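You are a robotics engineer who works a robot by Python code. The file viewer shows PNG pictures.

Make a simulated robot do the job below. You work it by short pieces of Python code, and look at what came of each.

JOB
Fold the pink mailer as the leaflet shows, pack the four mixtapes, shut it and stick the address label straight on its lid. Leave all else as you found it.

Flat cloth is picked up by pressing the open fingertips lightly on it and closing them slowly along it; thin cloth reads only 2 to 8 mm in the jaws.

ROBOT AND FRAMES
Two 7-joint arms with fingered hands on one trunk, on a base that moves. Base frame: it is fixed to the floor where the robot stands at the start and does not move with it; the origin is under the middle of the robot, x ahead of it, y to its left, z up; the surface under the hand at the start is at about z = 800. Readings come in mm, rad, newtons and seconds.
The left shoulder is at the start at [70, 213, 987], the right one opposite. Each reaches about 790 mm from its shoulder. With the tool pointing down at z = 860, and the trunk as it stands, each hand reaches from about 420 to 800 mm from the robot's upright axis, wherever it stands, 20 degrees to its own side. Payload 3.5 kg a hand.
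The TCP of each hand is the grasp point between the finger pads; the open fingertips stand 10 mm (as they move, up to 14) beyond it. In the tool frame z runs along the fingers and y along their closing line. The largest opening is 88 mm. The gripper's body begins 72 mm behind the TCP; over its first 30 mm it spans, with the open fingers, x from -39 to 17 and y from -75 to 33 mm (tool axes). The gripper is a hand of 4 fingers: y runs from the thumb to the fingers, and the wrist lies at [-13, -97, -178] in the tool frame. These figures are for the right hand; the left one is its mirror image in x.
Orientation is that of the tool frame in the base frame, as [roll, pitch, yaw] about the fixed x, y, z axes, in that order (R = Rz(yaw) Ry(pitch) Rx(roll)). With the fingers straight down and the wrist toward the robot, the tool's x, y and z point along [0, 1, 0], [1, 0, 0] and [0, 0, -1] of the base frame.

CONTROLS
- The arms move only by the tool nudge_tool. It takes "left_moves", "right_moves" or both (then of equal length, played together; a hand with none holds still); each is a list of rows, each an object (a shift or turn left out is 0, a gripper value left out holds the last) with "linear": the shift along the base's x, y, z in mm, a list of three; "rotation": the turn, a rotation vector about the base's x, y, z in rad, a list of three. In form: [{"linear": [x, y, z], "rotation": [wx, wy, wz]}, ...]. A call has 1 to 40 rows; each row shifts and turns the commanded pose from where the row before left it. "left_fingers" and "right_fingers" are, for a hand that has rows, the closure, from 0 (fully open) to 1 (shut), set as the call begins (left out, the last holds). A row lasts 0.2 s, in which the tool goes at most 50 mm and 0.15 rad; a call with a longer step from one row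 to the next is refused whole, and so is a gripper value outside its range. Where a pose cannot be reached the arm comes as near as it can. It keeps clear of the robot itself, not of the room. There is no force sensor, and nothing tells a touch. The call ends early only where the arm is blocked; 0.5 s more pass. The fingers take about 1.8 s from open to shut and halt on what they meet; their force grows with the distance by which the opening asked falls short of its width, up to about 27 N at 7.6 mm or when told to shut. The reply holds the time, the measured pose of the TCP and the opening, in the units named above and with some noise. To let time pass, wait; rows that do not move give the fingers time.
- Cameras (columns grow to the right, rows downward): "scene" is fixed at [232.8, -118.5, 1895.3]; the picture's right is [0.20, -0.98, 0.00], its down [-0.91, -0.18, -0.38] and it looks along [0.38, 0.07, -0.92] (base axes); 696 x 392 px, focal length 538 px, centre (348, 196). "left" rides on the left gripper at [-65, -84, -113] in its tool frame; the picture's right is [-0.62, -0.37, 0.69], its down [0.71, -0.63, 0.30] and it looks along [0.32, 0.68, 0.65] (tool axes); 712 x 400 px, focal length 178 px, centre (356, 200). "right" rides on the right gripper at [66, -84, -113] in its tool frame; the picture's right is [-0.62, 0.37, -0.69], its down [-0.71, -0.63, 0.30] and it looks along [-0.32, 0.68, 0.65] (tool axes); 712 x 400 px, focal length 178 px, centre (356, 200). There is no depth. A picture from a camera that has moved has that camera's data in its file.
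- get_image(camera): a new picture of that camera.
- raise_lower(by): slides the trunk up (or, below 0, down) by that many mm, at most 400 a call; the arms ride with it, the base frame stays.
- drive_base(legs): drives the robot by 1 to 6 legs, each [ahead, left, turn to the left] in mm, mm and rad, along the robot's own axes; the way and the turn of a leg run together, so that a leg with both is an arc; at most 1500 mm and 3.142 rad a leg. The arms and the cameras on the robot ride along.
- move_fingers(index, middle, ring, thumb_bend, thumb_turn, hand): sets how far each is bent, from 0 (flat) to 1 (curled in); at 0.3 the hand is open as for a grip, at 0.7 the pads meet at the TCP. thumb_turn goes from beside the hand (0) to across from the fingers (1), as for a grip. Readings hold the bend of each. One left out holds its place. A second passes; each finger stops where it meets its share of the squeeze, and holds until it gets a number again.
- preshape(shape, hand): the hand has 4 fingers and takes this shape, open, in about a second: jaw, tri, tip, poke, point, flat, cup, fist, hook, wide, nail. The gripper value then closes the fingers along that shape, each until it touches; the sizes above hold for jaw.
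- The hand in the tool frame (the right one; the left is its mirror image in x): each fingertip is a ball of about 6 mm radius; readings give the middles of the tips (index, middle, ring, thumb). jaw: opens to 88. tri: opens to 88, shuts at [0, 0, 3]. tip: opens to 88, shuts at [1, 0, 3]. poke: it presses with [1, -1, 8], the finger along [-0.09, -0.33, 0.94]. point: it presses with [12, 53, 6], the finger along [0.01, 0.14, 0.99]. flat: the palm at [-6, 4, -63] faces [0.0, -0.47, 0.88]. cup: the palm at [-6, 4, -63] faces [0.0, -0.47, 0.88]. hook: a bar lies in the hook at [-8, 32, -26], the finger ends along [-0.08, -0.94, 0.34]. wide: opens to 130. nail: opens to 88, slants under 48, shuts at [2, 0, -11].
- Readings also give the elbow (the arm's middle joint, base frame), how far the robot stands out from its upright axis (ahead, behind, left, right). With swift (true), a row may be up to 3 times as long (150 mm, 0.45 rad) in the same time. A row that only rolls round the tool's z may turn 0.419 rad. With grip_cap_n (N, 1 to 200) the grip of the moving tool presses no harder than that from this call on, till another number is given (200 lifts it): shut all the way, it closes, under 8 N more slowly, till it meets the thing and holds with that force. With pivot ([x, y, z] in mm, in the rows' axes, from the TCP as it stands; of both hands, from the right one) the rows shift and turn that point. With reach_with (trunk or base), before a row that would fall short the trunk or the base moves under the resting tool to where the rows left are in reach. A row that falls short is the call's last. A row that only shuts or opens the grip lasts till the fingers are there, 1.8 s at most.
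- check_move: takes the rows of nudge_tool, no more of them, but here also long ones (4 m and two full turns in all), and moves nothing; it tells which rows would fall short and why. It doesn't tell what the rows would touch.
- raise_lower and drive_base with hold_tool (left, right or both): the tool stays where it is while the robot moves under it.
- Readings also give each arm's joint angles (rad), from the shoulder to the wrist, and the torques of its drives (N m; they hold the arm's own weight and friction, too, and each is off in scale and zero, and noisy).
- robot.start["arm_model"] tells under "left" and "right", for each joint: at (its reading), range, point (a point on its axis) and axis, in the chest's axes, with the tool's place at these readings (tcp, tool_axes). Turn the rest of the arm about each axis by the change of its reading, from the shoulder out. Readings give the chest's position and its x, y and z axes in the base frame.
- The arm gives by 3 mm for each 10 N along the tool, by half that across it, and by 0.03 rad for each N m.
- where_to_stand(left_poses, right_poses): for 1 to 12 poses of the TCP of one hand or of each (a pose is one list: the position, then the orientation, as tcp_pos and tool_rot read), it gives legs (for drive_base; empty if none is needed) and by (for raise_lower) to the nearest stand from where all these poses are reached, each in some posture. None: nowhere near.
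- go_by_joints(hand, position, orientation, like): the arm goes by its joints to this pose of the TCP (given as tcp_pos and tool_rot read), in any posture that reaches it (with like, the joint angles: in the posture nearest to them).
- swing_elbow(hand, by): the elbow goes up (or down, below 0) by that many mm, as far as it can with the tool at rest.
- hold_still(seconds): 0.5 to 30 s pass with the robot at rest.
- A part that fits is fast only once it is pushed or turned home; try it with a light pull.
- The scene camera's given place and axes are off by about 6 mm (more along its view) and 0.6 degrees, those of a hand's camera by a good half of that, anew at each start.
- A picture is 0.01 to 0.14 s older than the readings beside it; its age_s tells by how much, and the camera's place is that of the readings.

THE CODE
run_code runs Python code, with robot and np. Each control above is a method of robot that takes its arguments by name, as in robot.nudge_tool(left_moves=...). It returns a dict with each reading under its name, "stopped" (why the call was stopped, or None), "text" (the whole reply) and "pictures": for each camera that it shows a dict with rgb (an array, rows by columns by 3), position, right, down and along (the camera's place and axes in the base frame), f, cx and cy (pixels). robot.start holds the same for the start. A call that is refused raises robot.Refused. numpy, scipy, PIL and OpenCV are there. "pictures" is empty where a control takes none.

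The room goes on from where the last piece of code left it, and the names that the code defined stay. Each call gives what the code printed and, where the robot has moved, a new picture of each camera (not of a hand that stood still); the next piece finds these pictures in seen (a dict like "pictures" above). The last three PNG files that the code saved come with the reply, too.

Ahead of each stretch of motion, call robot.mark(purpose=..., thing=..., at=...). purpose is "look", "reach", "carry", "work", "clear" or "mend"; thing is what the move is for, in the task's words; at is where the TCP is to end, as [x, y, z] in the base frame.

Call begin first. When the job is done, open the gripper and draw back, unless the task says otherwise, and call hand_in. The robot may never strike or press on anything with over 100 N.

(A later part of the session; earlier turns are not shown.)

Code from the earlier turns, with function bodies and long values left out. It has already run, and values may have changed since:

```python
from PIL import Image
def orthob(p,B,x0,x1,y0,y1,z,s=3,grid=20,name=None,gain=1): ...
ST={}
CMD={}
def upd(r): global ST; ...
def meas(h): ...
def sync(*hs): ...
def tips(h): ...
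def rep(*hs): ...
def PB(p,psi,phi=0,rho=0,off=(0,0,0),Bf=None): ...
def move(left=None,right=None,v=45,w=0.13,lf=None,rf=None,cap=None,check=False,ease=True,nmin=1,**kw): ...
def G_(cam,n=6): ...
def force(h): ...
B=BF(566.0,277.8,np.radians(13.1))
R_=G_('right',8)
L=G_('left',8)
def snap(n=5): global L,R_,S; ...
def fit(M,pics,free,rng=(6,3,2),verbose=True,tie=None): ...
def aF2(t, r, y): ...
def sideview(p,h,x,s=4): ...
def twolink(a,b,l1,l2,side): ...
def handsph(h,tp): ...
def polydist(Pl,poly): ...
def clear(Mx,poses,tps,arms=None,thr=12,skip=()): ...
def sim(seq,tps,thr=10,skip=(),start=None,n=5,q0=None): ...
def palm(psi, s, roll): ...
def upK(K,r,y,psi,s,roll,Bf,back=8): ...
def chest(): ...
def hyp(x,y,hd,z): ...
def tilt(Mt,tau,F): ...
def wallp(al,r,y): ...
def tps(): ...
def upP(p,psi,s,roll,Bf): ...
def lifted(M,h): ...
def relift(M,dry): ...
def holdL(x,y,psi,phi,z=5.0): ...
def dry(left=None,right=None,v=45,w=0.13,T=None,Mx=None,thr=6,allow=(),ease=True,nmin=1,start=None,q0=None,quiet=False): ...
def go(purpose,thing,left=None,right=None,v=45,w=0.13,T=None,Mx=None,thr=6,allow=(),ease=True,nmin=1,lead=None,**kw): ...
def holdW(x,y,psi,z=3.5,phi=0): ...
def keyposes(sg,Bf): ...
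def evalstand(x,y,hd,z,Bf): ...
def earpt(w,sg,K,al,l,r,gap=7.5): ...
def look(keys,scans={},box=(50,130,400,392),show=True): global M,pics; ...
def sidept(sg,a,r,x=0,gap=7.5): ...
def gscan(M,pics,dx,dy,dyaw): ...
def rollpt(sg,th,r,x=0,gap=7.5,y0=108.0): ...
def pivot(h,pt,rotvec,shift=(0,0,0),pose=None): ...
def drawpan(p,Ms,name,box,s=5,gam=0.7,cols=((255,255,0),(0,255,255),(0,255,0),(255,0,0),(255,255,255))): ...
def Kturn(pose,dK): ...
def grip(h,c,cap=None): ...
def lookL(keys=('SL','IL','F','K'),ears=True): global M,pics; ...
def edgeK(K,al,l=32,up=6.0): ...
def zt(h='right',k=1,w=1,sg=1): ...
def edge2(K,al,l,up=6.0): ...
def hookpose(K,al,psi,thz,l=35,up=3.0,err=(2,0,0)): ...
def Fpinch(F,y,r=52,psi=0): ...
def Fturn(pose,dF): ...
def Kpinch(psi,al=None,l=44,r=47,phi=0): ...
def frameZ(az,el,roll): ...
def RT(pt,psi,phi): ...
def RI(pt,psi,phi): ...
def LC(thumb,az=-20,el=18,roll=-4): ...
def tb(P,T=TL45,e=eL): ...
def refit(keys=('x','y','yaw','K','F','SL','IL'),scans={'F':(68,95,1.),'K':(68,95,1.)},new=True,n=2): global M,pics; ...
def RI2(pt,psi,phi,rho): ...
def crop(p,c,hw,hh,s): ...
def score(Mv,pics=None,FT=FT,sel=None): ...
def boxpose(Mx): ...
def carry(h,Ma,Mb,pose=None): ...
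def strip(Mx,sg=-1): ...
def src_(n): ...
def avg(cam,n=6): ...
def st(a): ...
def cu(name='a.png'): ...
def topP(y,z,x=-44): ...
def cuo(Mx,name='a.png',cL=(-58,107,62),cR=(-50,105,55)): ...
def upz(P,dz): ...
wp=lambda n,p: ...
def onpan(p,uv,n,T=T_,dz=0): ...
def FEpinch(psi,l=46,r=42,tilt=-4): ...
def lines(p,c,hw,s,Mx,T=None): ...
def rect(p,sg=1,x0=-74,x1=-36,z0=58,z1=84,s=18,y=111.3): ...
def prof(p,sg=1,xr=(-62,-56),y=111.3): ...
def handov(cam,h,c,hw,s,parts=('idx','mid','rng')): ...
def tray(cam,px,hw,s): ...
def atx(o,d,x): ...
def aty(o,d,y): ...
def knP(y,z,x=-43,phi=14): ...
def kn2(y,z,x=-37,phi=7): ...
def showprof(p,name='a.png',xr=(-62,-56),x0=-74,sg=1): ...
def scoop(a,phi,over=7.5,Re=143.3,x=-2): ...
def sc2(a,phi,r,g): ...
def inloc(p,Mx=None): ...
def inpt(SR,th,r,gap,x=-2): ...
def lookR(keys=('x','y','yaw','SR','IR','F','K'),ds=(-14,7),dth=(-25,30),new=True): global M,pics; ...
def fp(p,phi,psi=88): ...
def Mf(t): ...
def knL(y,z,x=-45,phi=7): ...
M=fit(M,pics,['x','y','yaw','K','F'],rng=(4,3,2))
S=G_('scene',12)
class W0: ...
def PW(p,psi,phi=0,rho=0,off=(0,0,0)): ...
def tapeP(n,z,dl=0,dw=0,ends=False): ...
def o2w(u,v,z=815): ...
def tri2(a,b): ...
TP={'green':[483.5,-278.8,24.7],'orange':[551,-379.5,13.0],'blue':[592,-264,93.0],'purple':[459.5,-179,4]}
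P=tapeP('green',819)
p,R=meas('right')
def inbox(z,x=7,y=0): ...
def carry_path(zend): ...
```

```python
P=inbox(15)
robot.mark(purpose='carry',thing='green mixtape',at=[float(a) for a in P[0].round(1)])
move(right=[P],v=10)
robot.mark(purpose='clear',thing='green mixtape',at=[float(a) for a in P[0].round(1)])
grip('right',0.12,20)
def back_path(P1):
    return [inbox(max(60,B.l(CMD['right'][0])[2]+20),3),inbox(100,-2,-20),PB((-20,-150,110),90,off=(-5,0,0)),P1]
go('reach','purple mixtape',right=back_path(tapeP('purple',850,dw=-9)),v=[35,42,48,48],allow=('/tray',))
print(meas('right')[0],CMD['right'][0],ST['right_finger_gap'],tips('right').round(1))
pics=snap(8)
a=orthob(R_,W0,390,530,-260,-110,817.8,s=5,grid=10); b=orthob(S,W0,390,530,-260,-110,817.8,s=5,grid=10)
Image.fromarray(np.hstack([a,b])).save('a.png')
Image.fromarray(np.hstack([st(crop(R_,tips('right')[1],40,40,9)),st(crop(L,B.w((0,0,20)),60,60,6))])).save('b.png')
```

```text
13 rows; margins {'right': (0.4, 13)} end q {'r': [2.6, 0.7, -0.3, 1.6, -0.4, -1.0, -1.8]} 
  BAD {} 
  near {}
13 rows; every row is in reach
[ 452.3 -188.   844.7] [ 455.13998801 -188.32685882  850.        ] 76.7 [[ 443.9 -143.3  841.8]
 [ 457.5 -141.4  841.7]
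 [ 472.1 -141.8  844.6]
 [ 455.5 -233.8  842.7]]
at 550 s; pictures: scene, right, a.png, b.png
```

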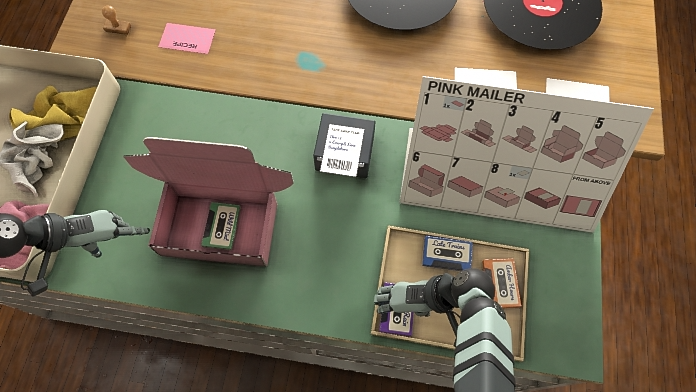

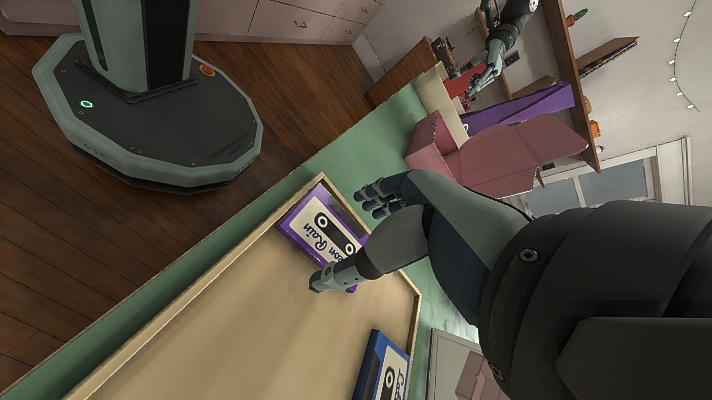

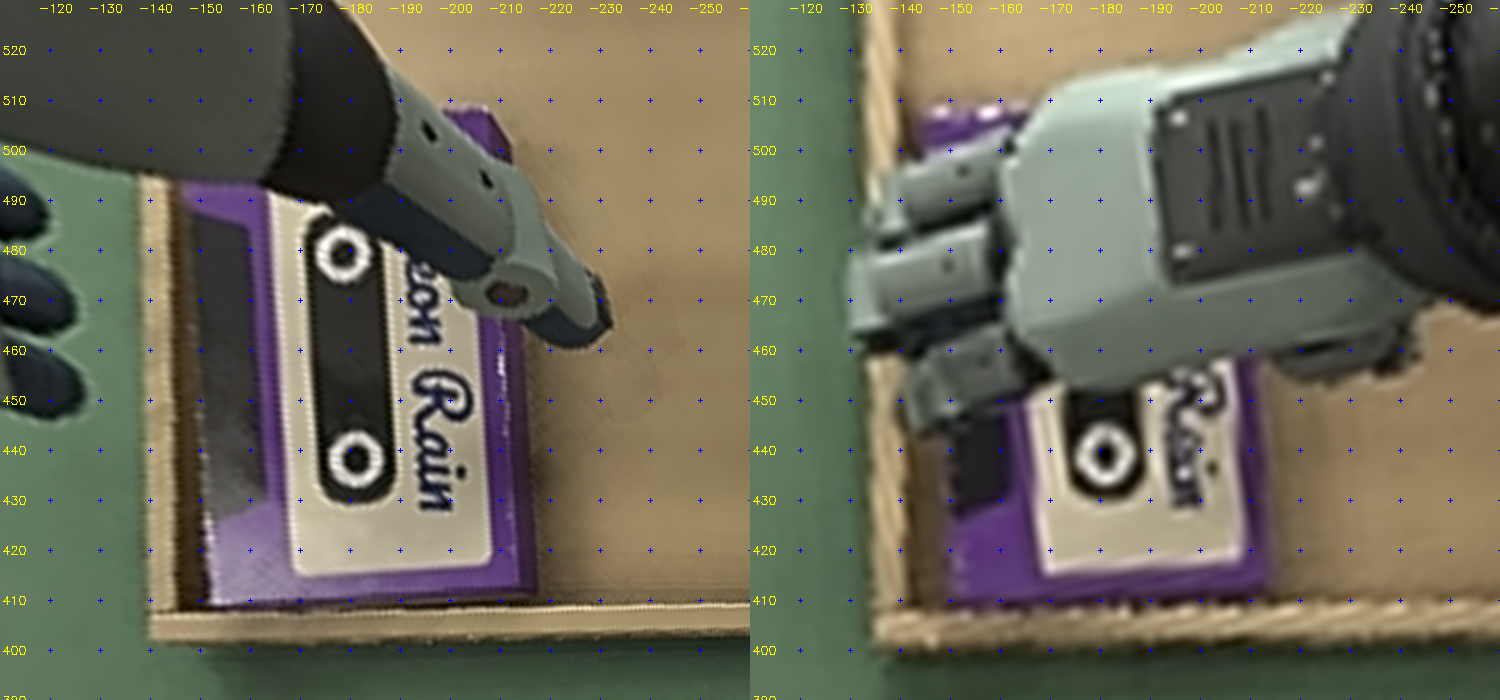

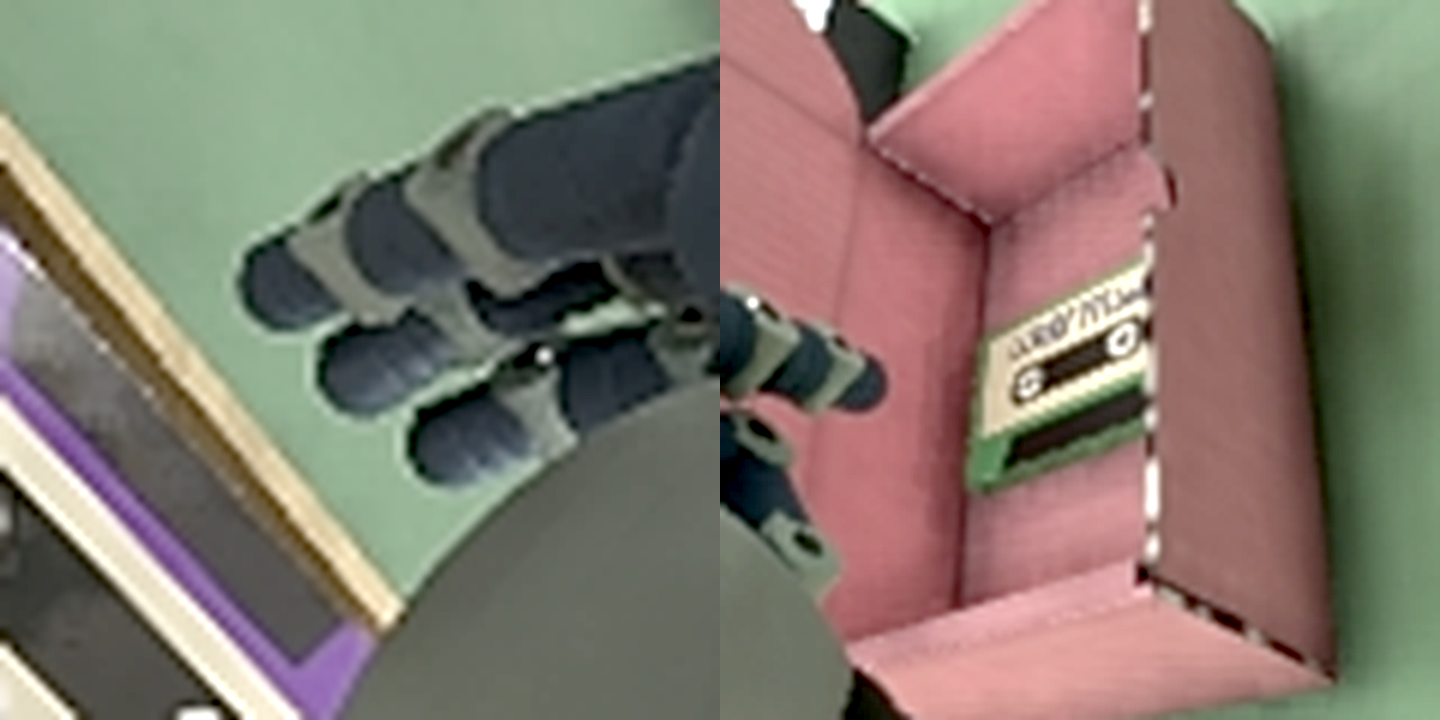

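```python
TP['purple']=[461,-180,3.8]
go('reach','purple mixtape',right=[tapeP('purple',836,dw=-9),tapeP('purple',828,dw=-9.5)],v=[16,9],allow=('/tray',))
print(meas('right')[0],CMD['right'][0],ST['right_finger_gap'],tips('right').round(1),force('right')[0])
e=meas('right')[0]-CMD['right'][0]
if -6<e[2]<-1.5:
    dz=-e[2]-3.5
    go('reach','purple mixtape',right=[tapeP('purple',827.5+dz,dw=-17),tapeP('purple',824+dz,dw=-21),tapeP('purple',819.5+dz,dw=-22)],v=7,allow=('/tray',))
    print(meas('right')[0],CMD['right'][0],ST['right_finger_gap'],tips('right').round(1),force('right')[0])
pics=snap(4)
Image.fromarray(np.hstack([orthob(R_,W0,390,530,-260,-110,817.8,s=5,grid=10),st(crop(R_,tips('right')[1],50,50,7))])).save('a.png')
```

```text
2 rows; margins {'right': (0.42, 1)} end q {'r': [2.5, 0.8, -0.3, 1.6, -0.3, -1.0, -1.9]} 
  BAD {} 
  near {'r.thumb/tray': (-4, 2), 'r.idx/tray': (-4, 2), 'r.mid/tray': (-4, 2), 'r.rng/tray': (-1, 2)}
2 rows; every row is in reach
[ 454.4 -190.6  824.9] [ 456.64059471 -189.81048345  828.        ] 76.6 [[ 446.5 -145.8  822.2]
 [ 460.1 -144.   822. ]
 [ 474.6 -144.6  824.9]
 [ 457.1 -236.4  822.7]] [-1.1  0.3  0.7]
3 rows; margins {'right': (0.45, 1)} end q {'r': [2.5, 0.8, -0.3, 1.6, -0.4, -1.0, -1.9]} 
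  BAD {} 
  near {'r.thumb/tray': (-7, 2), 'r.idx/tray': (-6, 2), 'r.mid/tray': (-6, 2), 'r.rng/tray': (-6, 3)}
3 rows; every row is in reach
[ 457.6 -202.9  816. ] [ 457.46901847 -202.2830018   819.1       ] 76.8 [[ 449.6 -158.1  813.3]
 [ 463.2 -156.3  813.2]
 [ 477.8 -156.9  816.1]
 [ 460.4 -248.7  813.7]] [-0.6  1.   1.5]
at 553 s; pictures: scene, right, a.png
```

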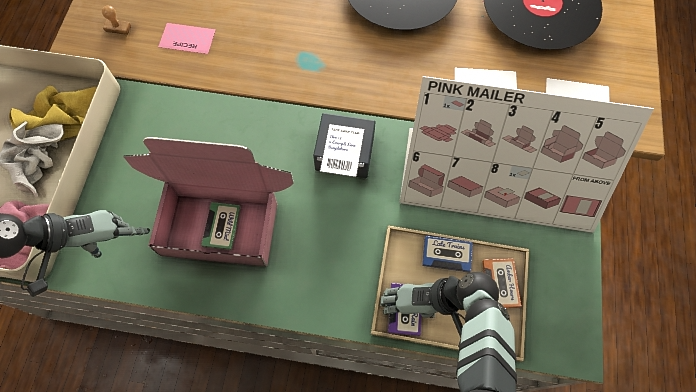

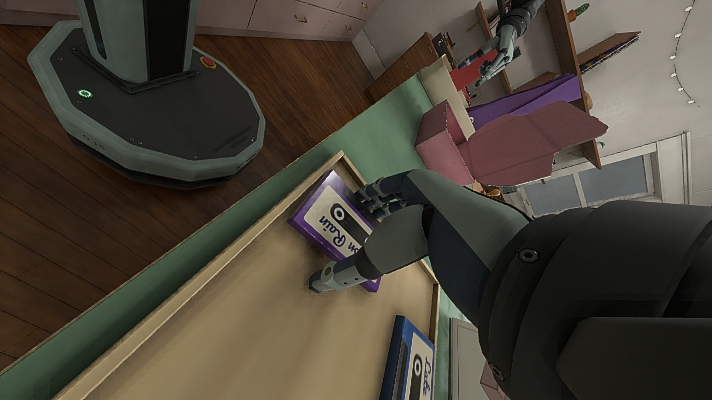

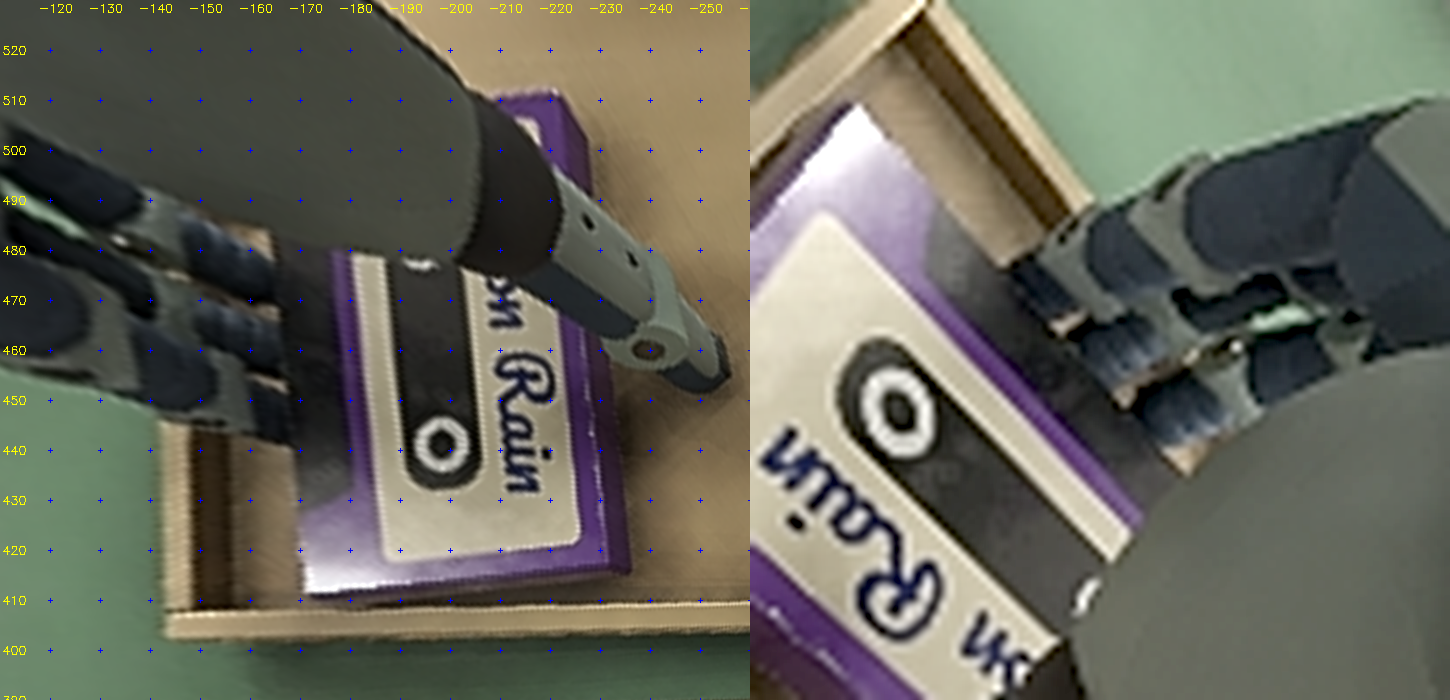

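```python
robot.mark(purpose='reach',thing='purple mixtape',at=[float(a) for a in CMD['right'][0].round(1)])
grip('right',1.0,16)
print(meas('right')[0],ST['right_finger_gap'],tips('right').round(1))
def carry_path(zend,mid=(-70,-300,105),psi=90,**k):
    p,R=CMD['right']
    return [(p+np.array([3,2,32]),R),PB(mid,psi,off=(-5,0,0)),PB((-14,-130,112),90,off=(-5,0,0)),inbox(100,3,-12),inbox(max(55,zend+18),8),inbox(zend,8)]
if 56<ST['right_finger_gap']<66:
    go('carry','purple mixtape',right=carry_path(28.5),v=[25,48,48,42,32,16],allow=('/tray',))
    rep('right'); print(force('right')[0])
    pics=snap(); Image.fromarray(np.hstack([st(crop(L,B.w((0,0,20)),60,60,6)),st(crop(R_,B.w((0,0,20)),90,90,4))])).save('a.png')
```

```text
[ 457.8 -202.6  815.5] 60.5 [[ 450.  -167.3  813.2]
 [ 464.9 -164.2  812.3]
 [ 477.8 -164.8  815.5]
 [ 460.7 -239.1  813.1]]
17 rows; margins {'right': (0.39, 3)} end q {'r': [1.9, 0.0, 0.5, 0.9, -0.2, -0.8, -1.2]} 
  BAD {} 
  near {'r.thumb/tray': (-1, 1), 'r.mid/tray': (-1, 1), 'r.idx/tray': (0, 1), 'r.rng/tray': (2, 1)}
17 rows; every row is in reach
right tcp [ 3.5 -0.4 24.6] err [ 0.5 -0.4 -3.9] rot [-0.004  0.002 -0.006] gap 56.1 bend [0.44, 0.43, 0.44, 0.47, 0.99]
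   tips [[-1.0, 34.0, 21.7], [13.0, 33.3, 21.9], [28.4, 34.7, 24.1], [2.3, -36.6, 23.0]] 
   tool [[4.7, 34.4, 2.8], [-9.3, 33.8, 2.6], [-24.7, 35.2, 0.3], [1.0, -36.2, 1.7]] 
   q [1.902, 0.038, 0.562, 0.988, -0.122, -0.803, -1.255] tq [17.5, 1.08, 3.17, -4.82, -0.71, 0.06, -0.02]
[-0.   0.6 -1.9]
at 558 s; pictures: scene, right, a.png
```

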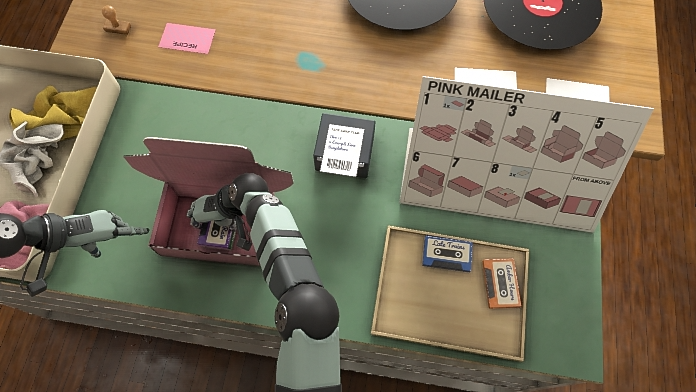

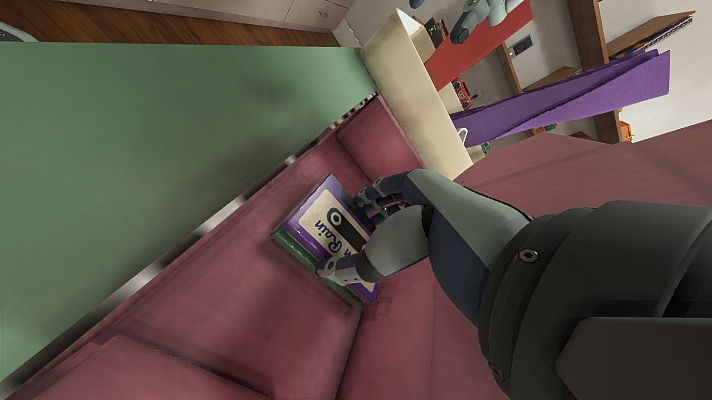

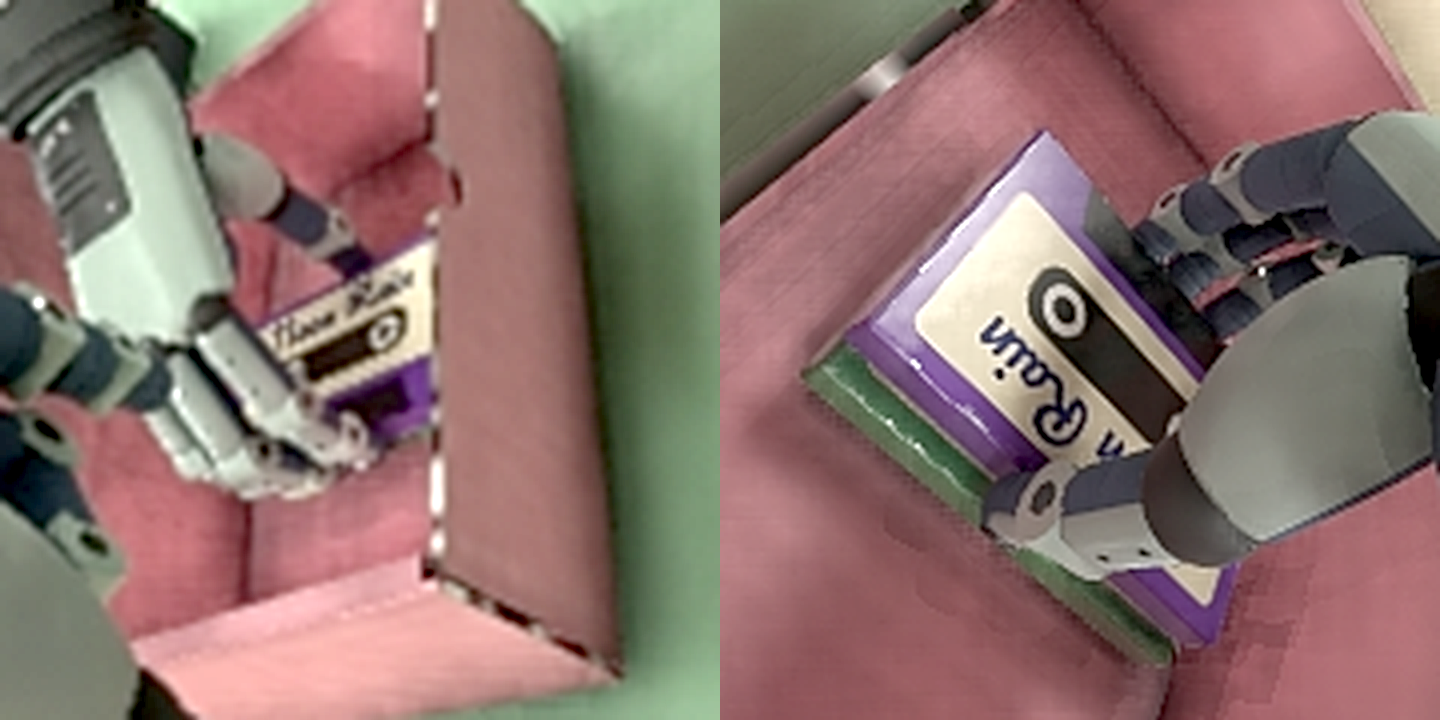

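```python
S=G_('scene',10)
orthob(S,W0,380,660,-450,-110,817.8,s=3.5,grid=20,name='b.png')
robot.mark(purpose='clear',thing='purple mixtape',at=[float(a) for a in CMD['right'][0].round(1)])
grip('right',0.15,20)
go('reach','orange mixtape',right=back_path(tapeP('orange',850,dl=8,dw=1)),v=[35,42,48,48],allow=('/tray',))
print(meas('right')[0],CMD['right'][0],ST['right_finger_gap'],tips('right').round(1))
pics=snap(8)
orthob(R_,W0,470,660,-450,-190,817.8,s=4,grid=10,name='a.png')
```

```text
17 rows; margins {'right': (-50.09, 17)} end q {'r': [1.5, 0.8, 0.6, 0.0, 0.0, -2.0, -2.4]} 
  BAD {} 
  near {}
17 rows; right hand would fall short: row 16, 17 (row 16: the arm is stretched; short by 42.0 mm and 0.017 rad; no clear posture reaches the last pose from here; it does with the base 71.0 mm ahead and -71.0 to the left; it does with the tool turned by [-0.279, -0.436, 0.0] rad about the base axes; with reach_with the robot looks for a place from which the rows are in reach)
right fingertips at the last pose, as now bent (base frame): [[539.0, -338.0, 843.0], [552.0, -335.0, 843.0], [567.0, -331.0, 846.0], [563.0, -422.0, 844.0]]
Traceback (most recent call last):
  File "code263", line 5, in <module>
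    go('reach','orange mixtape',right=back_path(tapeP('orange',850,dl=8,dw=1)),v=[35,42,48,48],allow=('/tray',))
    ~~^^^^^^^^^^^^^^^^^^^^^^^^^^^^^^^^^^^^^^^^^^^^^^^^^^^^^^^^^^^^^^^^^^^^^^^^^^^^^^^^^^^^^^^^^^^^^^^^^^^^^^^^^^
  File "code66", line 37, in go
    if not move(left=left,right=right,v=v,w=w,ease=ease,nmin=nmin,check=True): raise RuntimeError('out of reach; nothing moved')
                                                                               ^^^^^^^^^^^^^^^^^^^^^^^^^^^^^^^^^^^^^^^^^^^^^^^^^
RuntimeError: out of reach; nothing moved
at 560 s; pictures: scene, right, b.png
```

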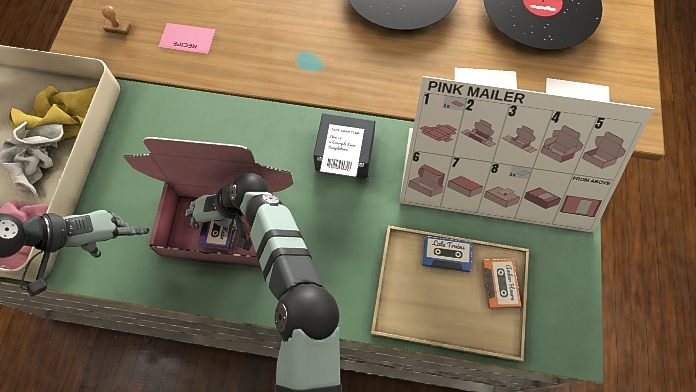

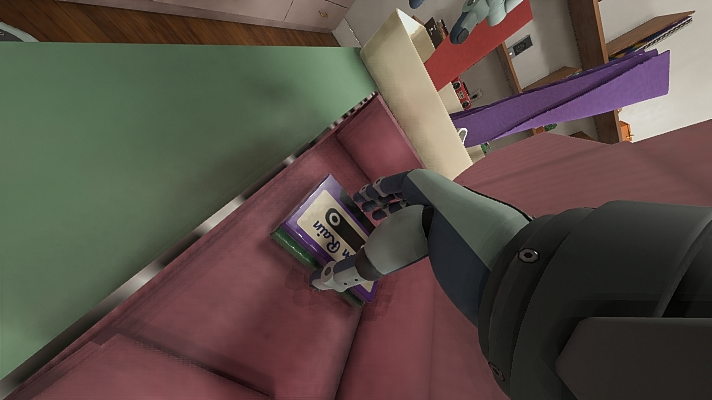

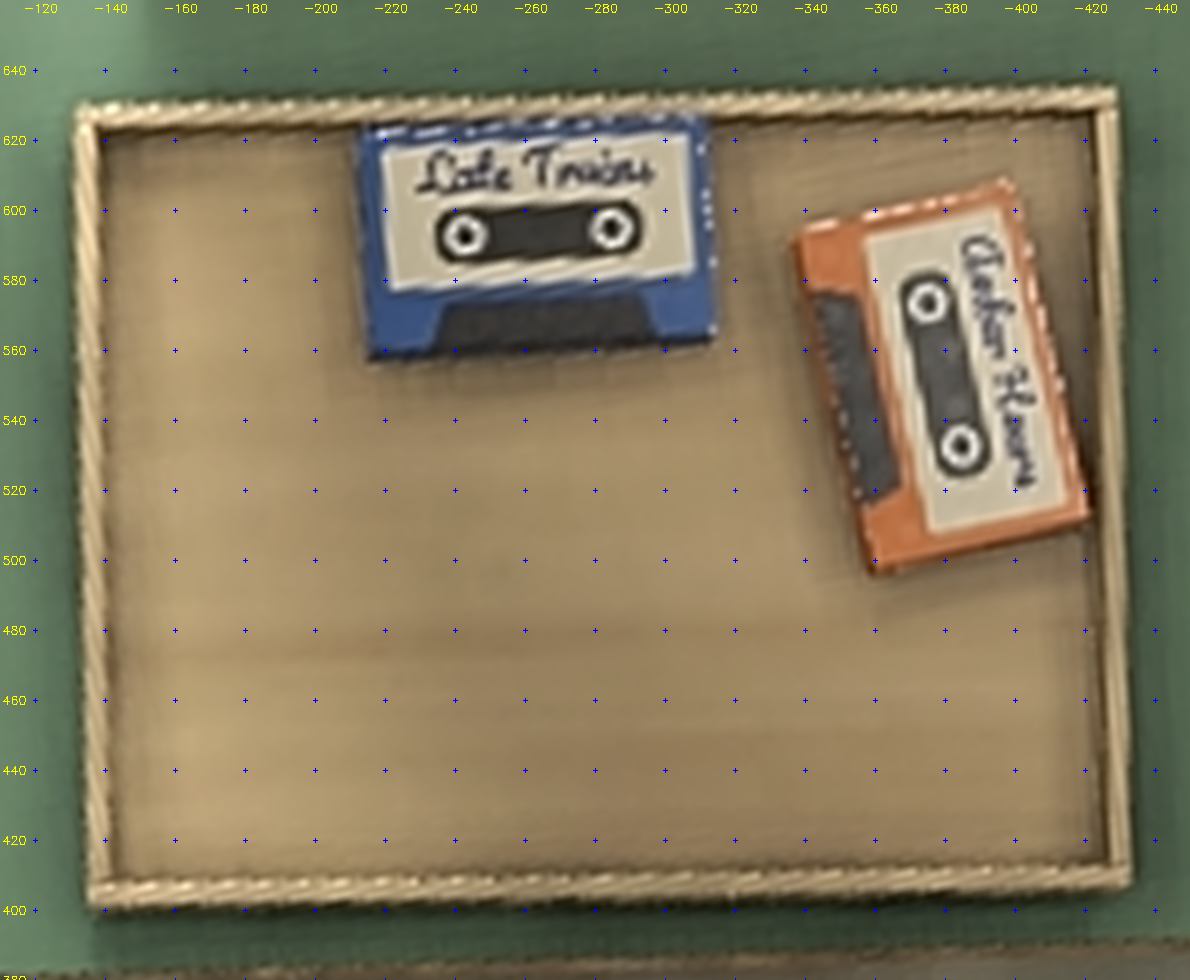

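```python
TP['blue']=[593,-264,-87.4]; TP['orange']=[552,-379,13.0]
def back_path(P1,psi=70):
    return [inbox(max(60,B.l(CMD['right'][0])[2]+20),3),inbox(100,-2,-20),PB((-22,-150,112),psi,off=(-5,0,0)),P1]
RP=back_path(tapeP('blue',862,dw=-7))+[tapeP('blue',838,dw=-7)]
go('reach','blue mixtape',right=RP,v=[35,42,48,48,20],w=0.14,allow=('/tray',))
print(meas('right')[0],CMD['right'][0],ST['right_finger_gap'],tips('right').round(1))
pics=snap(8)
orthob(R_,W0,470,660,-450,-190,817.8,s=4,grid=10,name='a.png')
```

```text
18 rows; margins {'right': (0.37, 13)} end q {'r': [2.5, 1.0, 0.3, 1.6, 0.5, -0.1, -1.0]} 
  BAD {} 
  near {'r.mid/tray': (5, 18), 'r.thumb/tray': (6, 18), 'r.idx/tray': (6, 18), 'r.rng/tray': (9, 18)}
18 rows; every row is in reach
[ 588.1 -260.5  832.9] [ 585.78039107 -259.32268807  838.        ] 73.8 [[ 631.1 -253.9  829.8]
 [ 631.4 -267.3  829.2]
 [ 632.9 -281.2  832.9]
 [ 543.9 -262.8  831.1]]
at 564 s; pictures: scene, right, a.png
```

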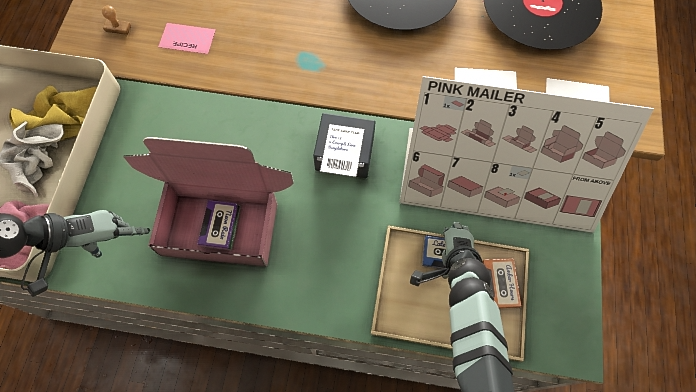

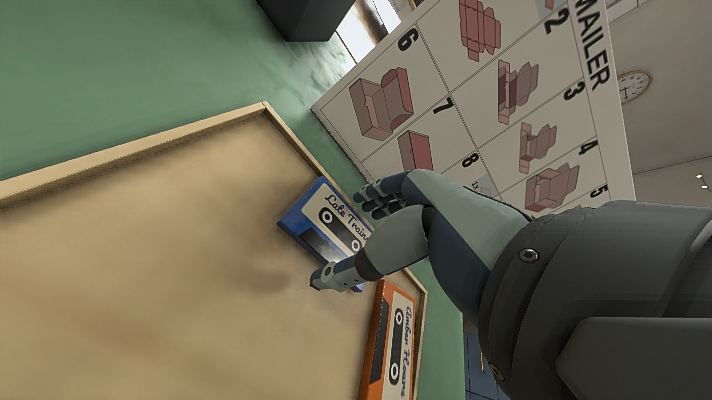

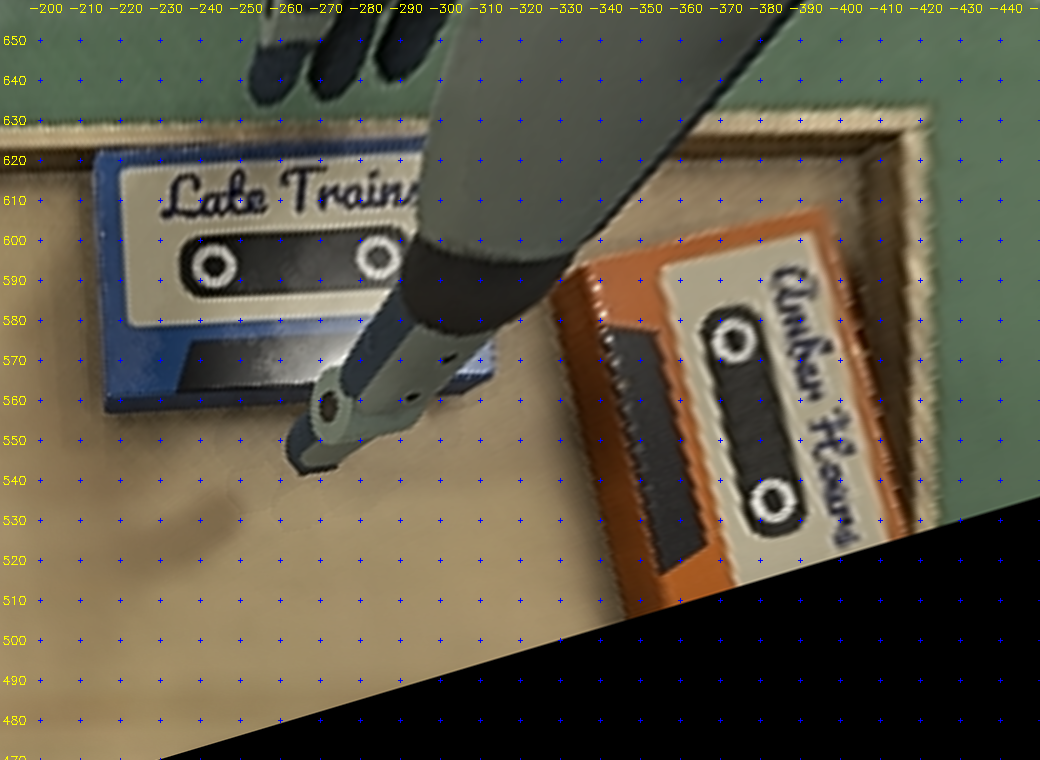

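```python
go('reach','blue mixtape',right=[tapeP('blue',829,dw=-8.5),tapeP('blue',828,dw=-17),tapeP('blue',824.5,dw=-22),tapeP('blue',819.8,dw=-23)],v=7,allow=('/tray',))
print(meas('right')[0],CMD['right'][0],ST['right_finger_gap'],tips('right').round(1),force('right')[0])
if 813.5<meas('right')[0][2]<817.8:
    grip('right',1.0,16); print(meas('right')[0],ST['right_finger_gap'],tips('right').round(1))
pics=snap(4)
Image.fromarray(np.hstack([orthob(R_,W0,500,650,-340,-190,817.8,s=4.67,grid=10)[:700],st(crop(R_,tips('right')[1],50,50,7))])).save('a.png')
```

```text
5 rows; margins {'right': (0.44, 4)} end q {'r': [2.5, 0.9, 0.0, 1.7, 0.3, -0.0, -0.8]} 
  BAD {} 
  near {'r.thumb/tray': (-7, 4), 'r.mid/tray': (-6, 4), 'r.idx/tray': (-6, 4), 'r.rng/tray': (-6, 5)}
5 rows; every row is in reach
[ 569.2 -260.7  815.6] [ 569.79686195 -260.04849588  819.8       ] 73.6 [[ 612.2 -254.1  812.5]
 [ 612.6 -267.5  812. ]
 [ 614.  -281.4  815.7]
 [ 525.  -263.   813.7]] [1.1 0.2 0.1]
[ 570.6 -260.6  816. ] 60.3 [[ 606.9 -254.5  813.2]
 [ 607.2 -267.   812.7]
 [ 608.1 -282.1  816.4]
 [ 532.1 -262.5  813.9]]
at 567 s; pictures: scene, right, a.png
```

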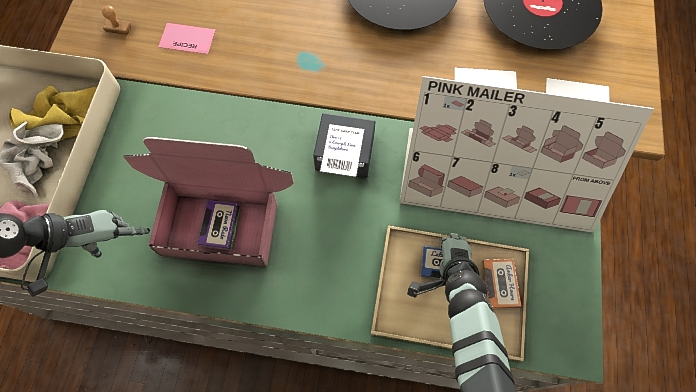

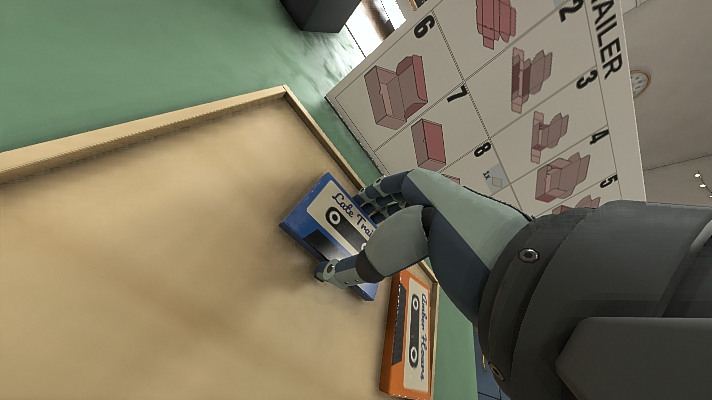

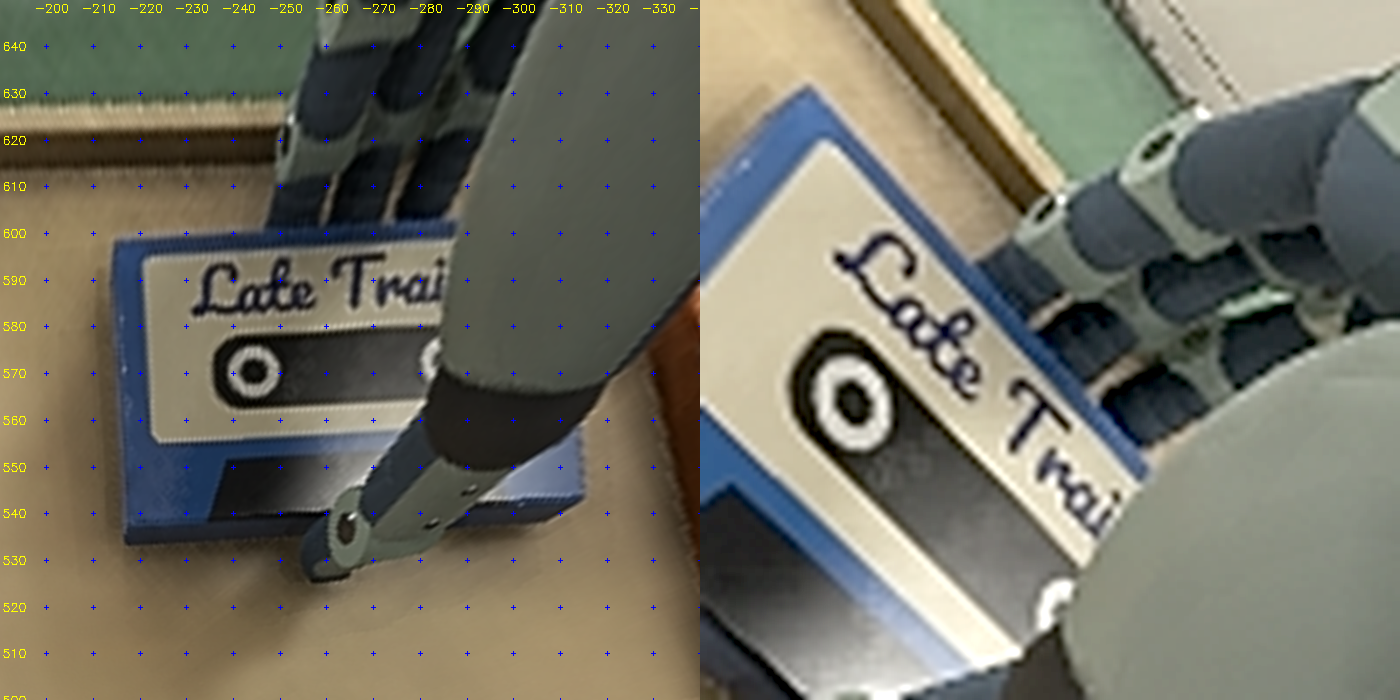

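```python
p,R=CMD['right']
RP=[(p+np.array([-2,2,32]),R),PB((-25,-330,105),36,off=(-5,0,0)),PB((-14,-130,112),80,off=(-5,0,0)),inbox(100,3,-12),inbox(60,8,-2),inbox(40.5,8,-2)]
go('carry','blue mixtape',right=RP,v=[25,48,48,42,32,16],w=0.14,allow=('/tray',))
rep('right'); print(force('right')[0])
pics=snap(); Image.fromarray(np.hstack([st(crop(L,B.w((0,0,30)),60,60,6)),st(crop(R_,B.w((0,0,30)),90,90,4))])).save('a.png')
```

```text
19 rows; margins {'right': (0.28, 4)} end q {'r': [1.9, 0.1, 0.7, 1.0, 0.1, -0.8, -1.4]} 
  BAD {} 
  near {'r.thumb/tray': (2, 1), 'r.idx/tray': (2, 1), 'r.mid/tray': (2, 1), 'r.rng/tray': (5, 1)}
19 rows; every row is in reach
right tcp [ 3.3 -2.2 35.6] err [ 0.3 -0.2 -4.9] rot [-0.004  0.003 -0.003] gap 56.6 bend [0.43, 0.43, 0.44, 0.47, 0.99]
   tips [[-0.3, 32.7, 31.9], [11.7, 32.7, 31.9], [26.8, 32.8, 36.4], [2.4, -37.6, 33.3]] 
   tool [[3.7, 34.9, 3.6], [-8.3, 34.9, 3.5], [-23.4, 35.0, -1.0], [0.8, -35.4, 2.4]] 
   q [1.927, 0.045, 0.56, 0.995, -0.126, -0.824, -1.243] tq [17.11, 1.29, 3.12, -4.84, -0.79, 0.04, -0.03]
[ 0.1  0.5 -1.7]
at 571 s; pictures: scene, right, a.png
```

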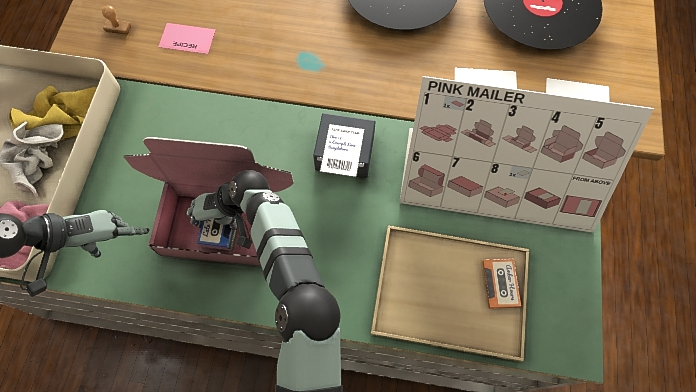

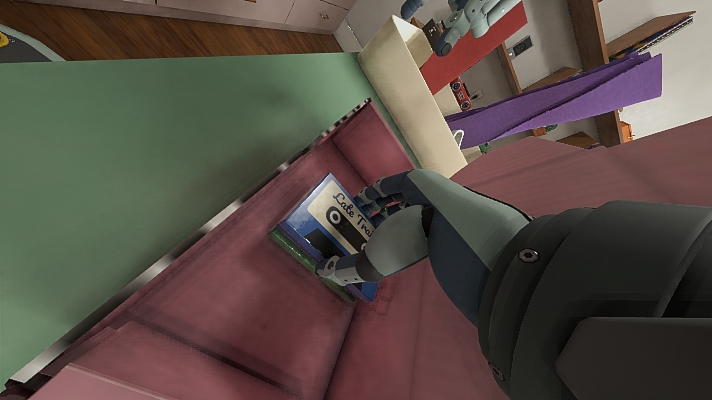

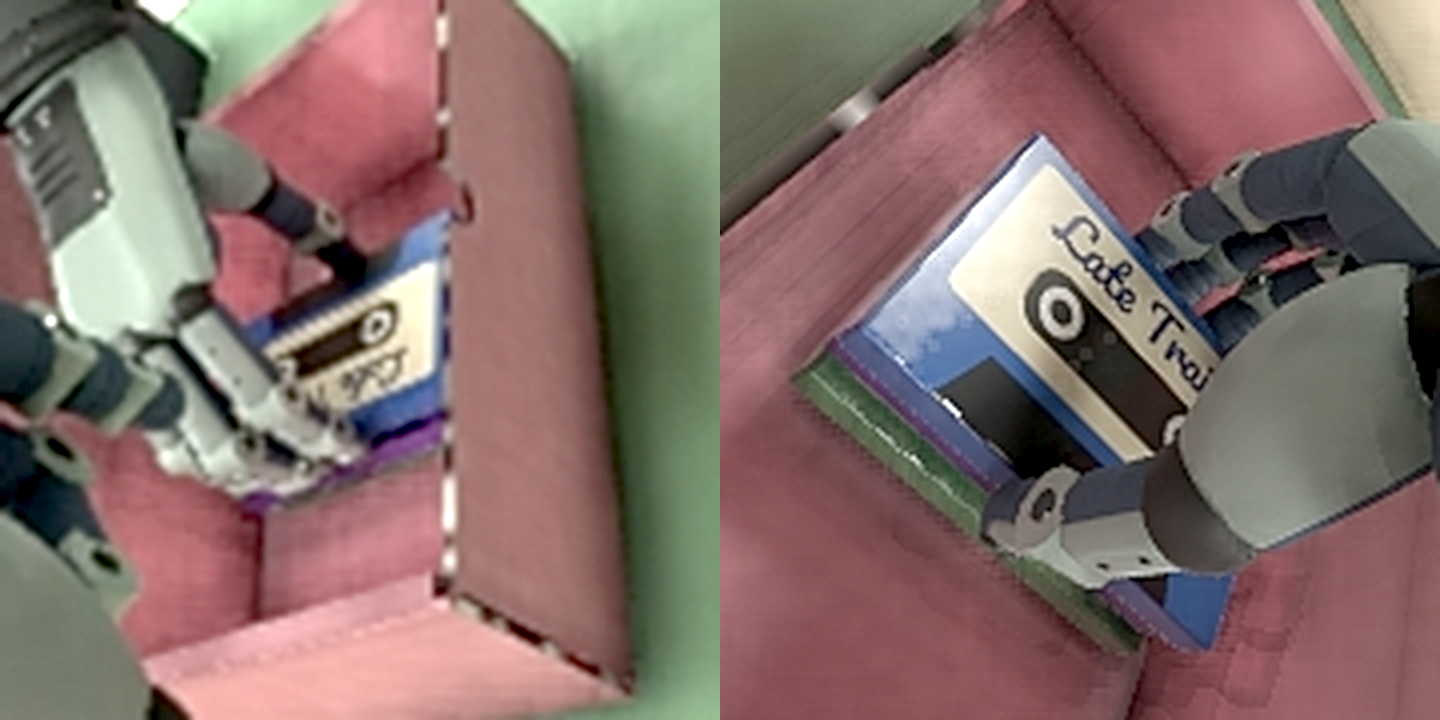

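```python
robot.mark(purpose='clear',thing='blue mixtape',at=[float(a) for a in CMD['right'][0].round(1)])
upd(robot.preshape(shape='wide',hand='right')); print(ST['right_fingertips'],ST['right_finger_gap'],ST['right_bend'])
RP=[inbox(65,3),inbox(100,-4,-20),PB((-24,-150,112),72,off=(-5,0,0)),tapeP('orange',868,ends=True),tapeP('orange',842,ends=True)]
go('reach','orange mixtape',right=RP,v=[35,42,48,48,20],w=0.14,allow=('/tray',),rf=0.12,cap=20)
print(meas('right')[0],CMD['right'][0],ST['right_finger_gap'],tips('right').round(1),ST['right_fingertips'])
pics=snap(8)
orthob(R_,W0,470,660,-450,-290,817.8,s=4,grid=10,name='a.png')
```

```text
[[4.3, 67.1, -10.1], [-9.9, 67.0, -8.4], [-23.4, 68.0, -11.9], [-1.2, -67.8, -9.9]] 123.6 [0.16, 0.18, 0.15, 0.0, 1.0]
21 rows; margins {'right': (0.21, 15)} end q {'r': [2.7, 1.1, -0.2, 1.3, 0.3, -0.4, -1.2]} 
  BAD {} 
  near {}
21 rows; every row is in reach
[ 549.2 -374.9  840.4] [ 550.87524473 -374.12814968  842.        ] 114.3 [[ 609.3 -356.3  846.3]
 [ 613.9 -369.8  844.9]
 [ 616.3 -382.4  848.4]
 [ 487.5 -389.2  846.3]] [[4.5, 62.7, -6.2], [-9.7, 64.1, -4.8], [-22.5, 63.6, -8.3], [0.1, -63.4, -5.6]]
at 578 s; pictures: scene, right, a.png
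```

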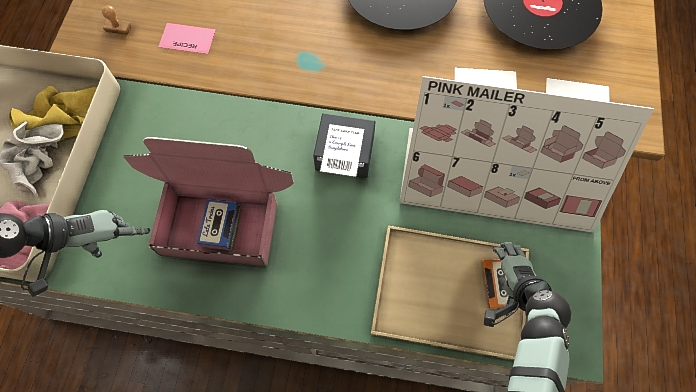

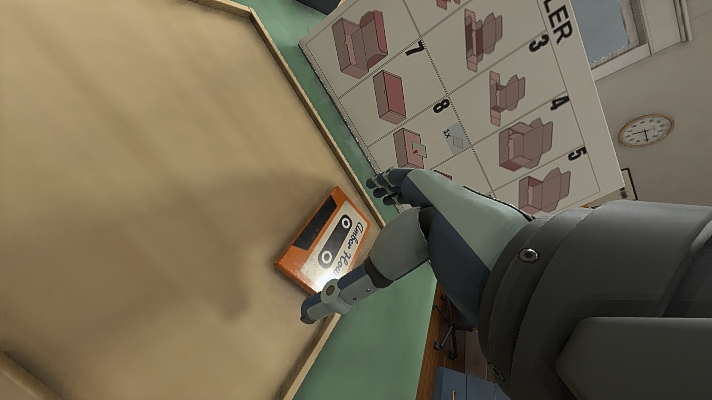

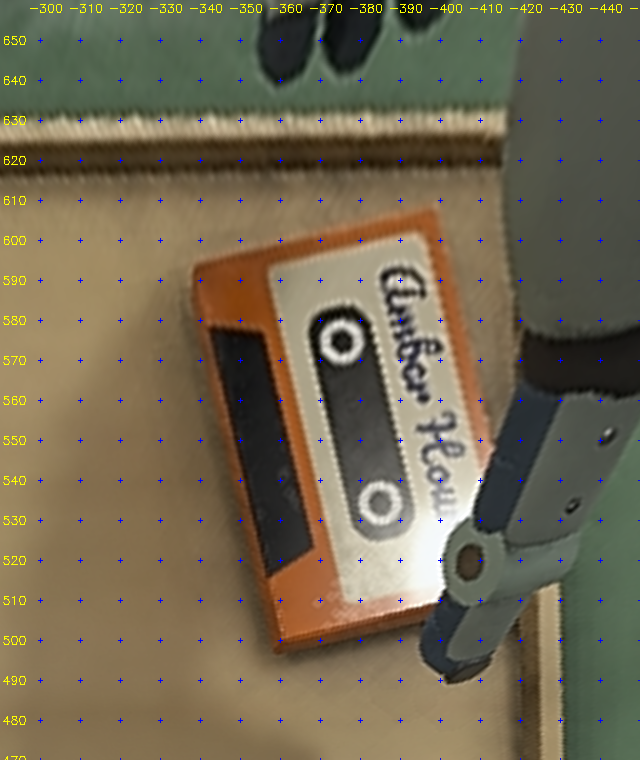

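```python
TP['orange']=[553,-379.3,13.0]
go('reach','orange mixtape',right=[tapeP('orange',824,ends=True),tapeP('orange',814.5,ends=True)],v=[16,9],allow=('/tray',))
print(meas('right')[0],tips('right').round(1),force('right')[0])
if 810<meas('right')[0][2]<814:
    grip('right',1.0,16); print(meas('right')[0],ST['right_finger_gap'],tips('right').round(1),ST['right_fingertips'],force('right')[0])
pics=snap(4); M=fit(M,[S,L],['x','y','yaw'],rng=(6,4,2))
Image.fromarray(np.hstack([st(crop(R_,meas('right')[0],90,90,4)),st(crop(S,B.w((0,0,40)),72,72,5))])).save('a.png')
```

```text
3 rows; margins {'right': (0.34, 1)} end q {'r': [2.6, 1.1, -0.2, 1.3, 0.1, -0.4, -1.2]} 
  BAD {} 
  near {'r.thumb/tray': (-7, 3), 'r.mid/tray': (-6, 3), 'r.idx/tray': (-6, 3), 'r.rng/tray': (-6, 3)}
3 rows; every row is in reach
[ 550.5 -375.7  809.7] [[ 610.6 -357.1  815.6]
 [ 615.2 -370.6  814.2]
 [ 617.6 -383.2  817.7]
 [ 488.8 -390.   815.6]] [ 1.   0.2 -2.4]
fit {'x': '553.6±0.1', 'y': '221.8±0.1', 'yaw': '4.6±0.1'} n [197, 364] med 0.42
at 579 s; pictures: scene, right, a.png
```

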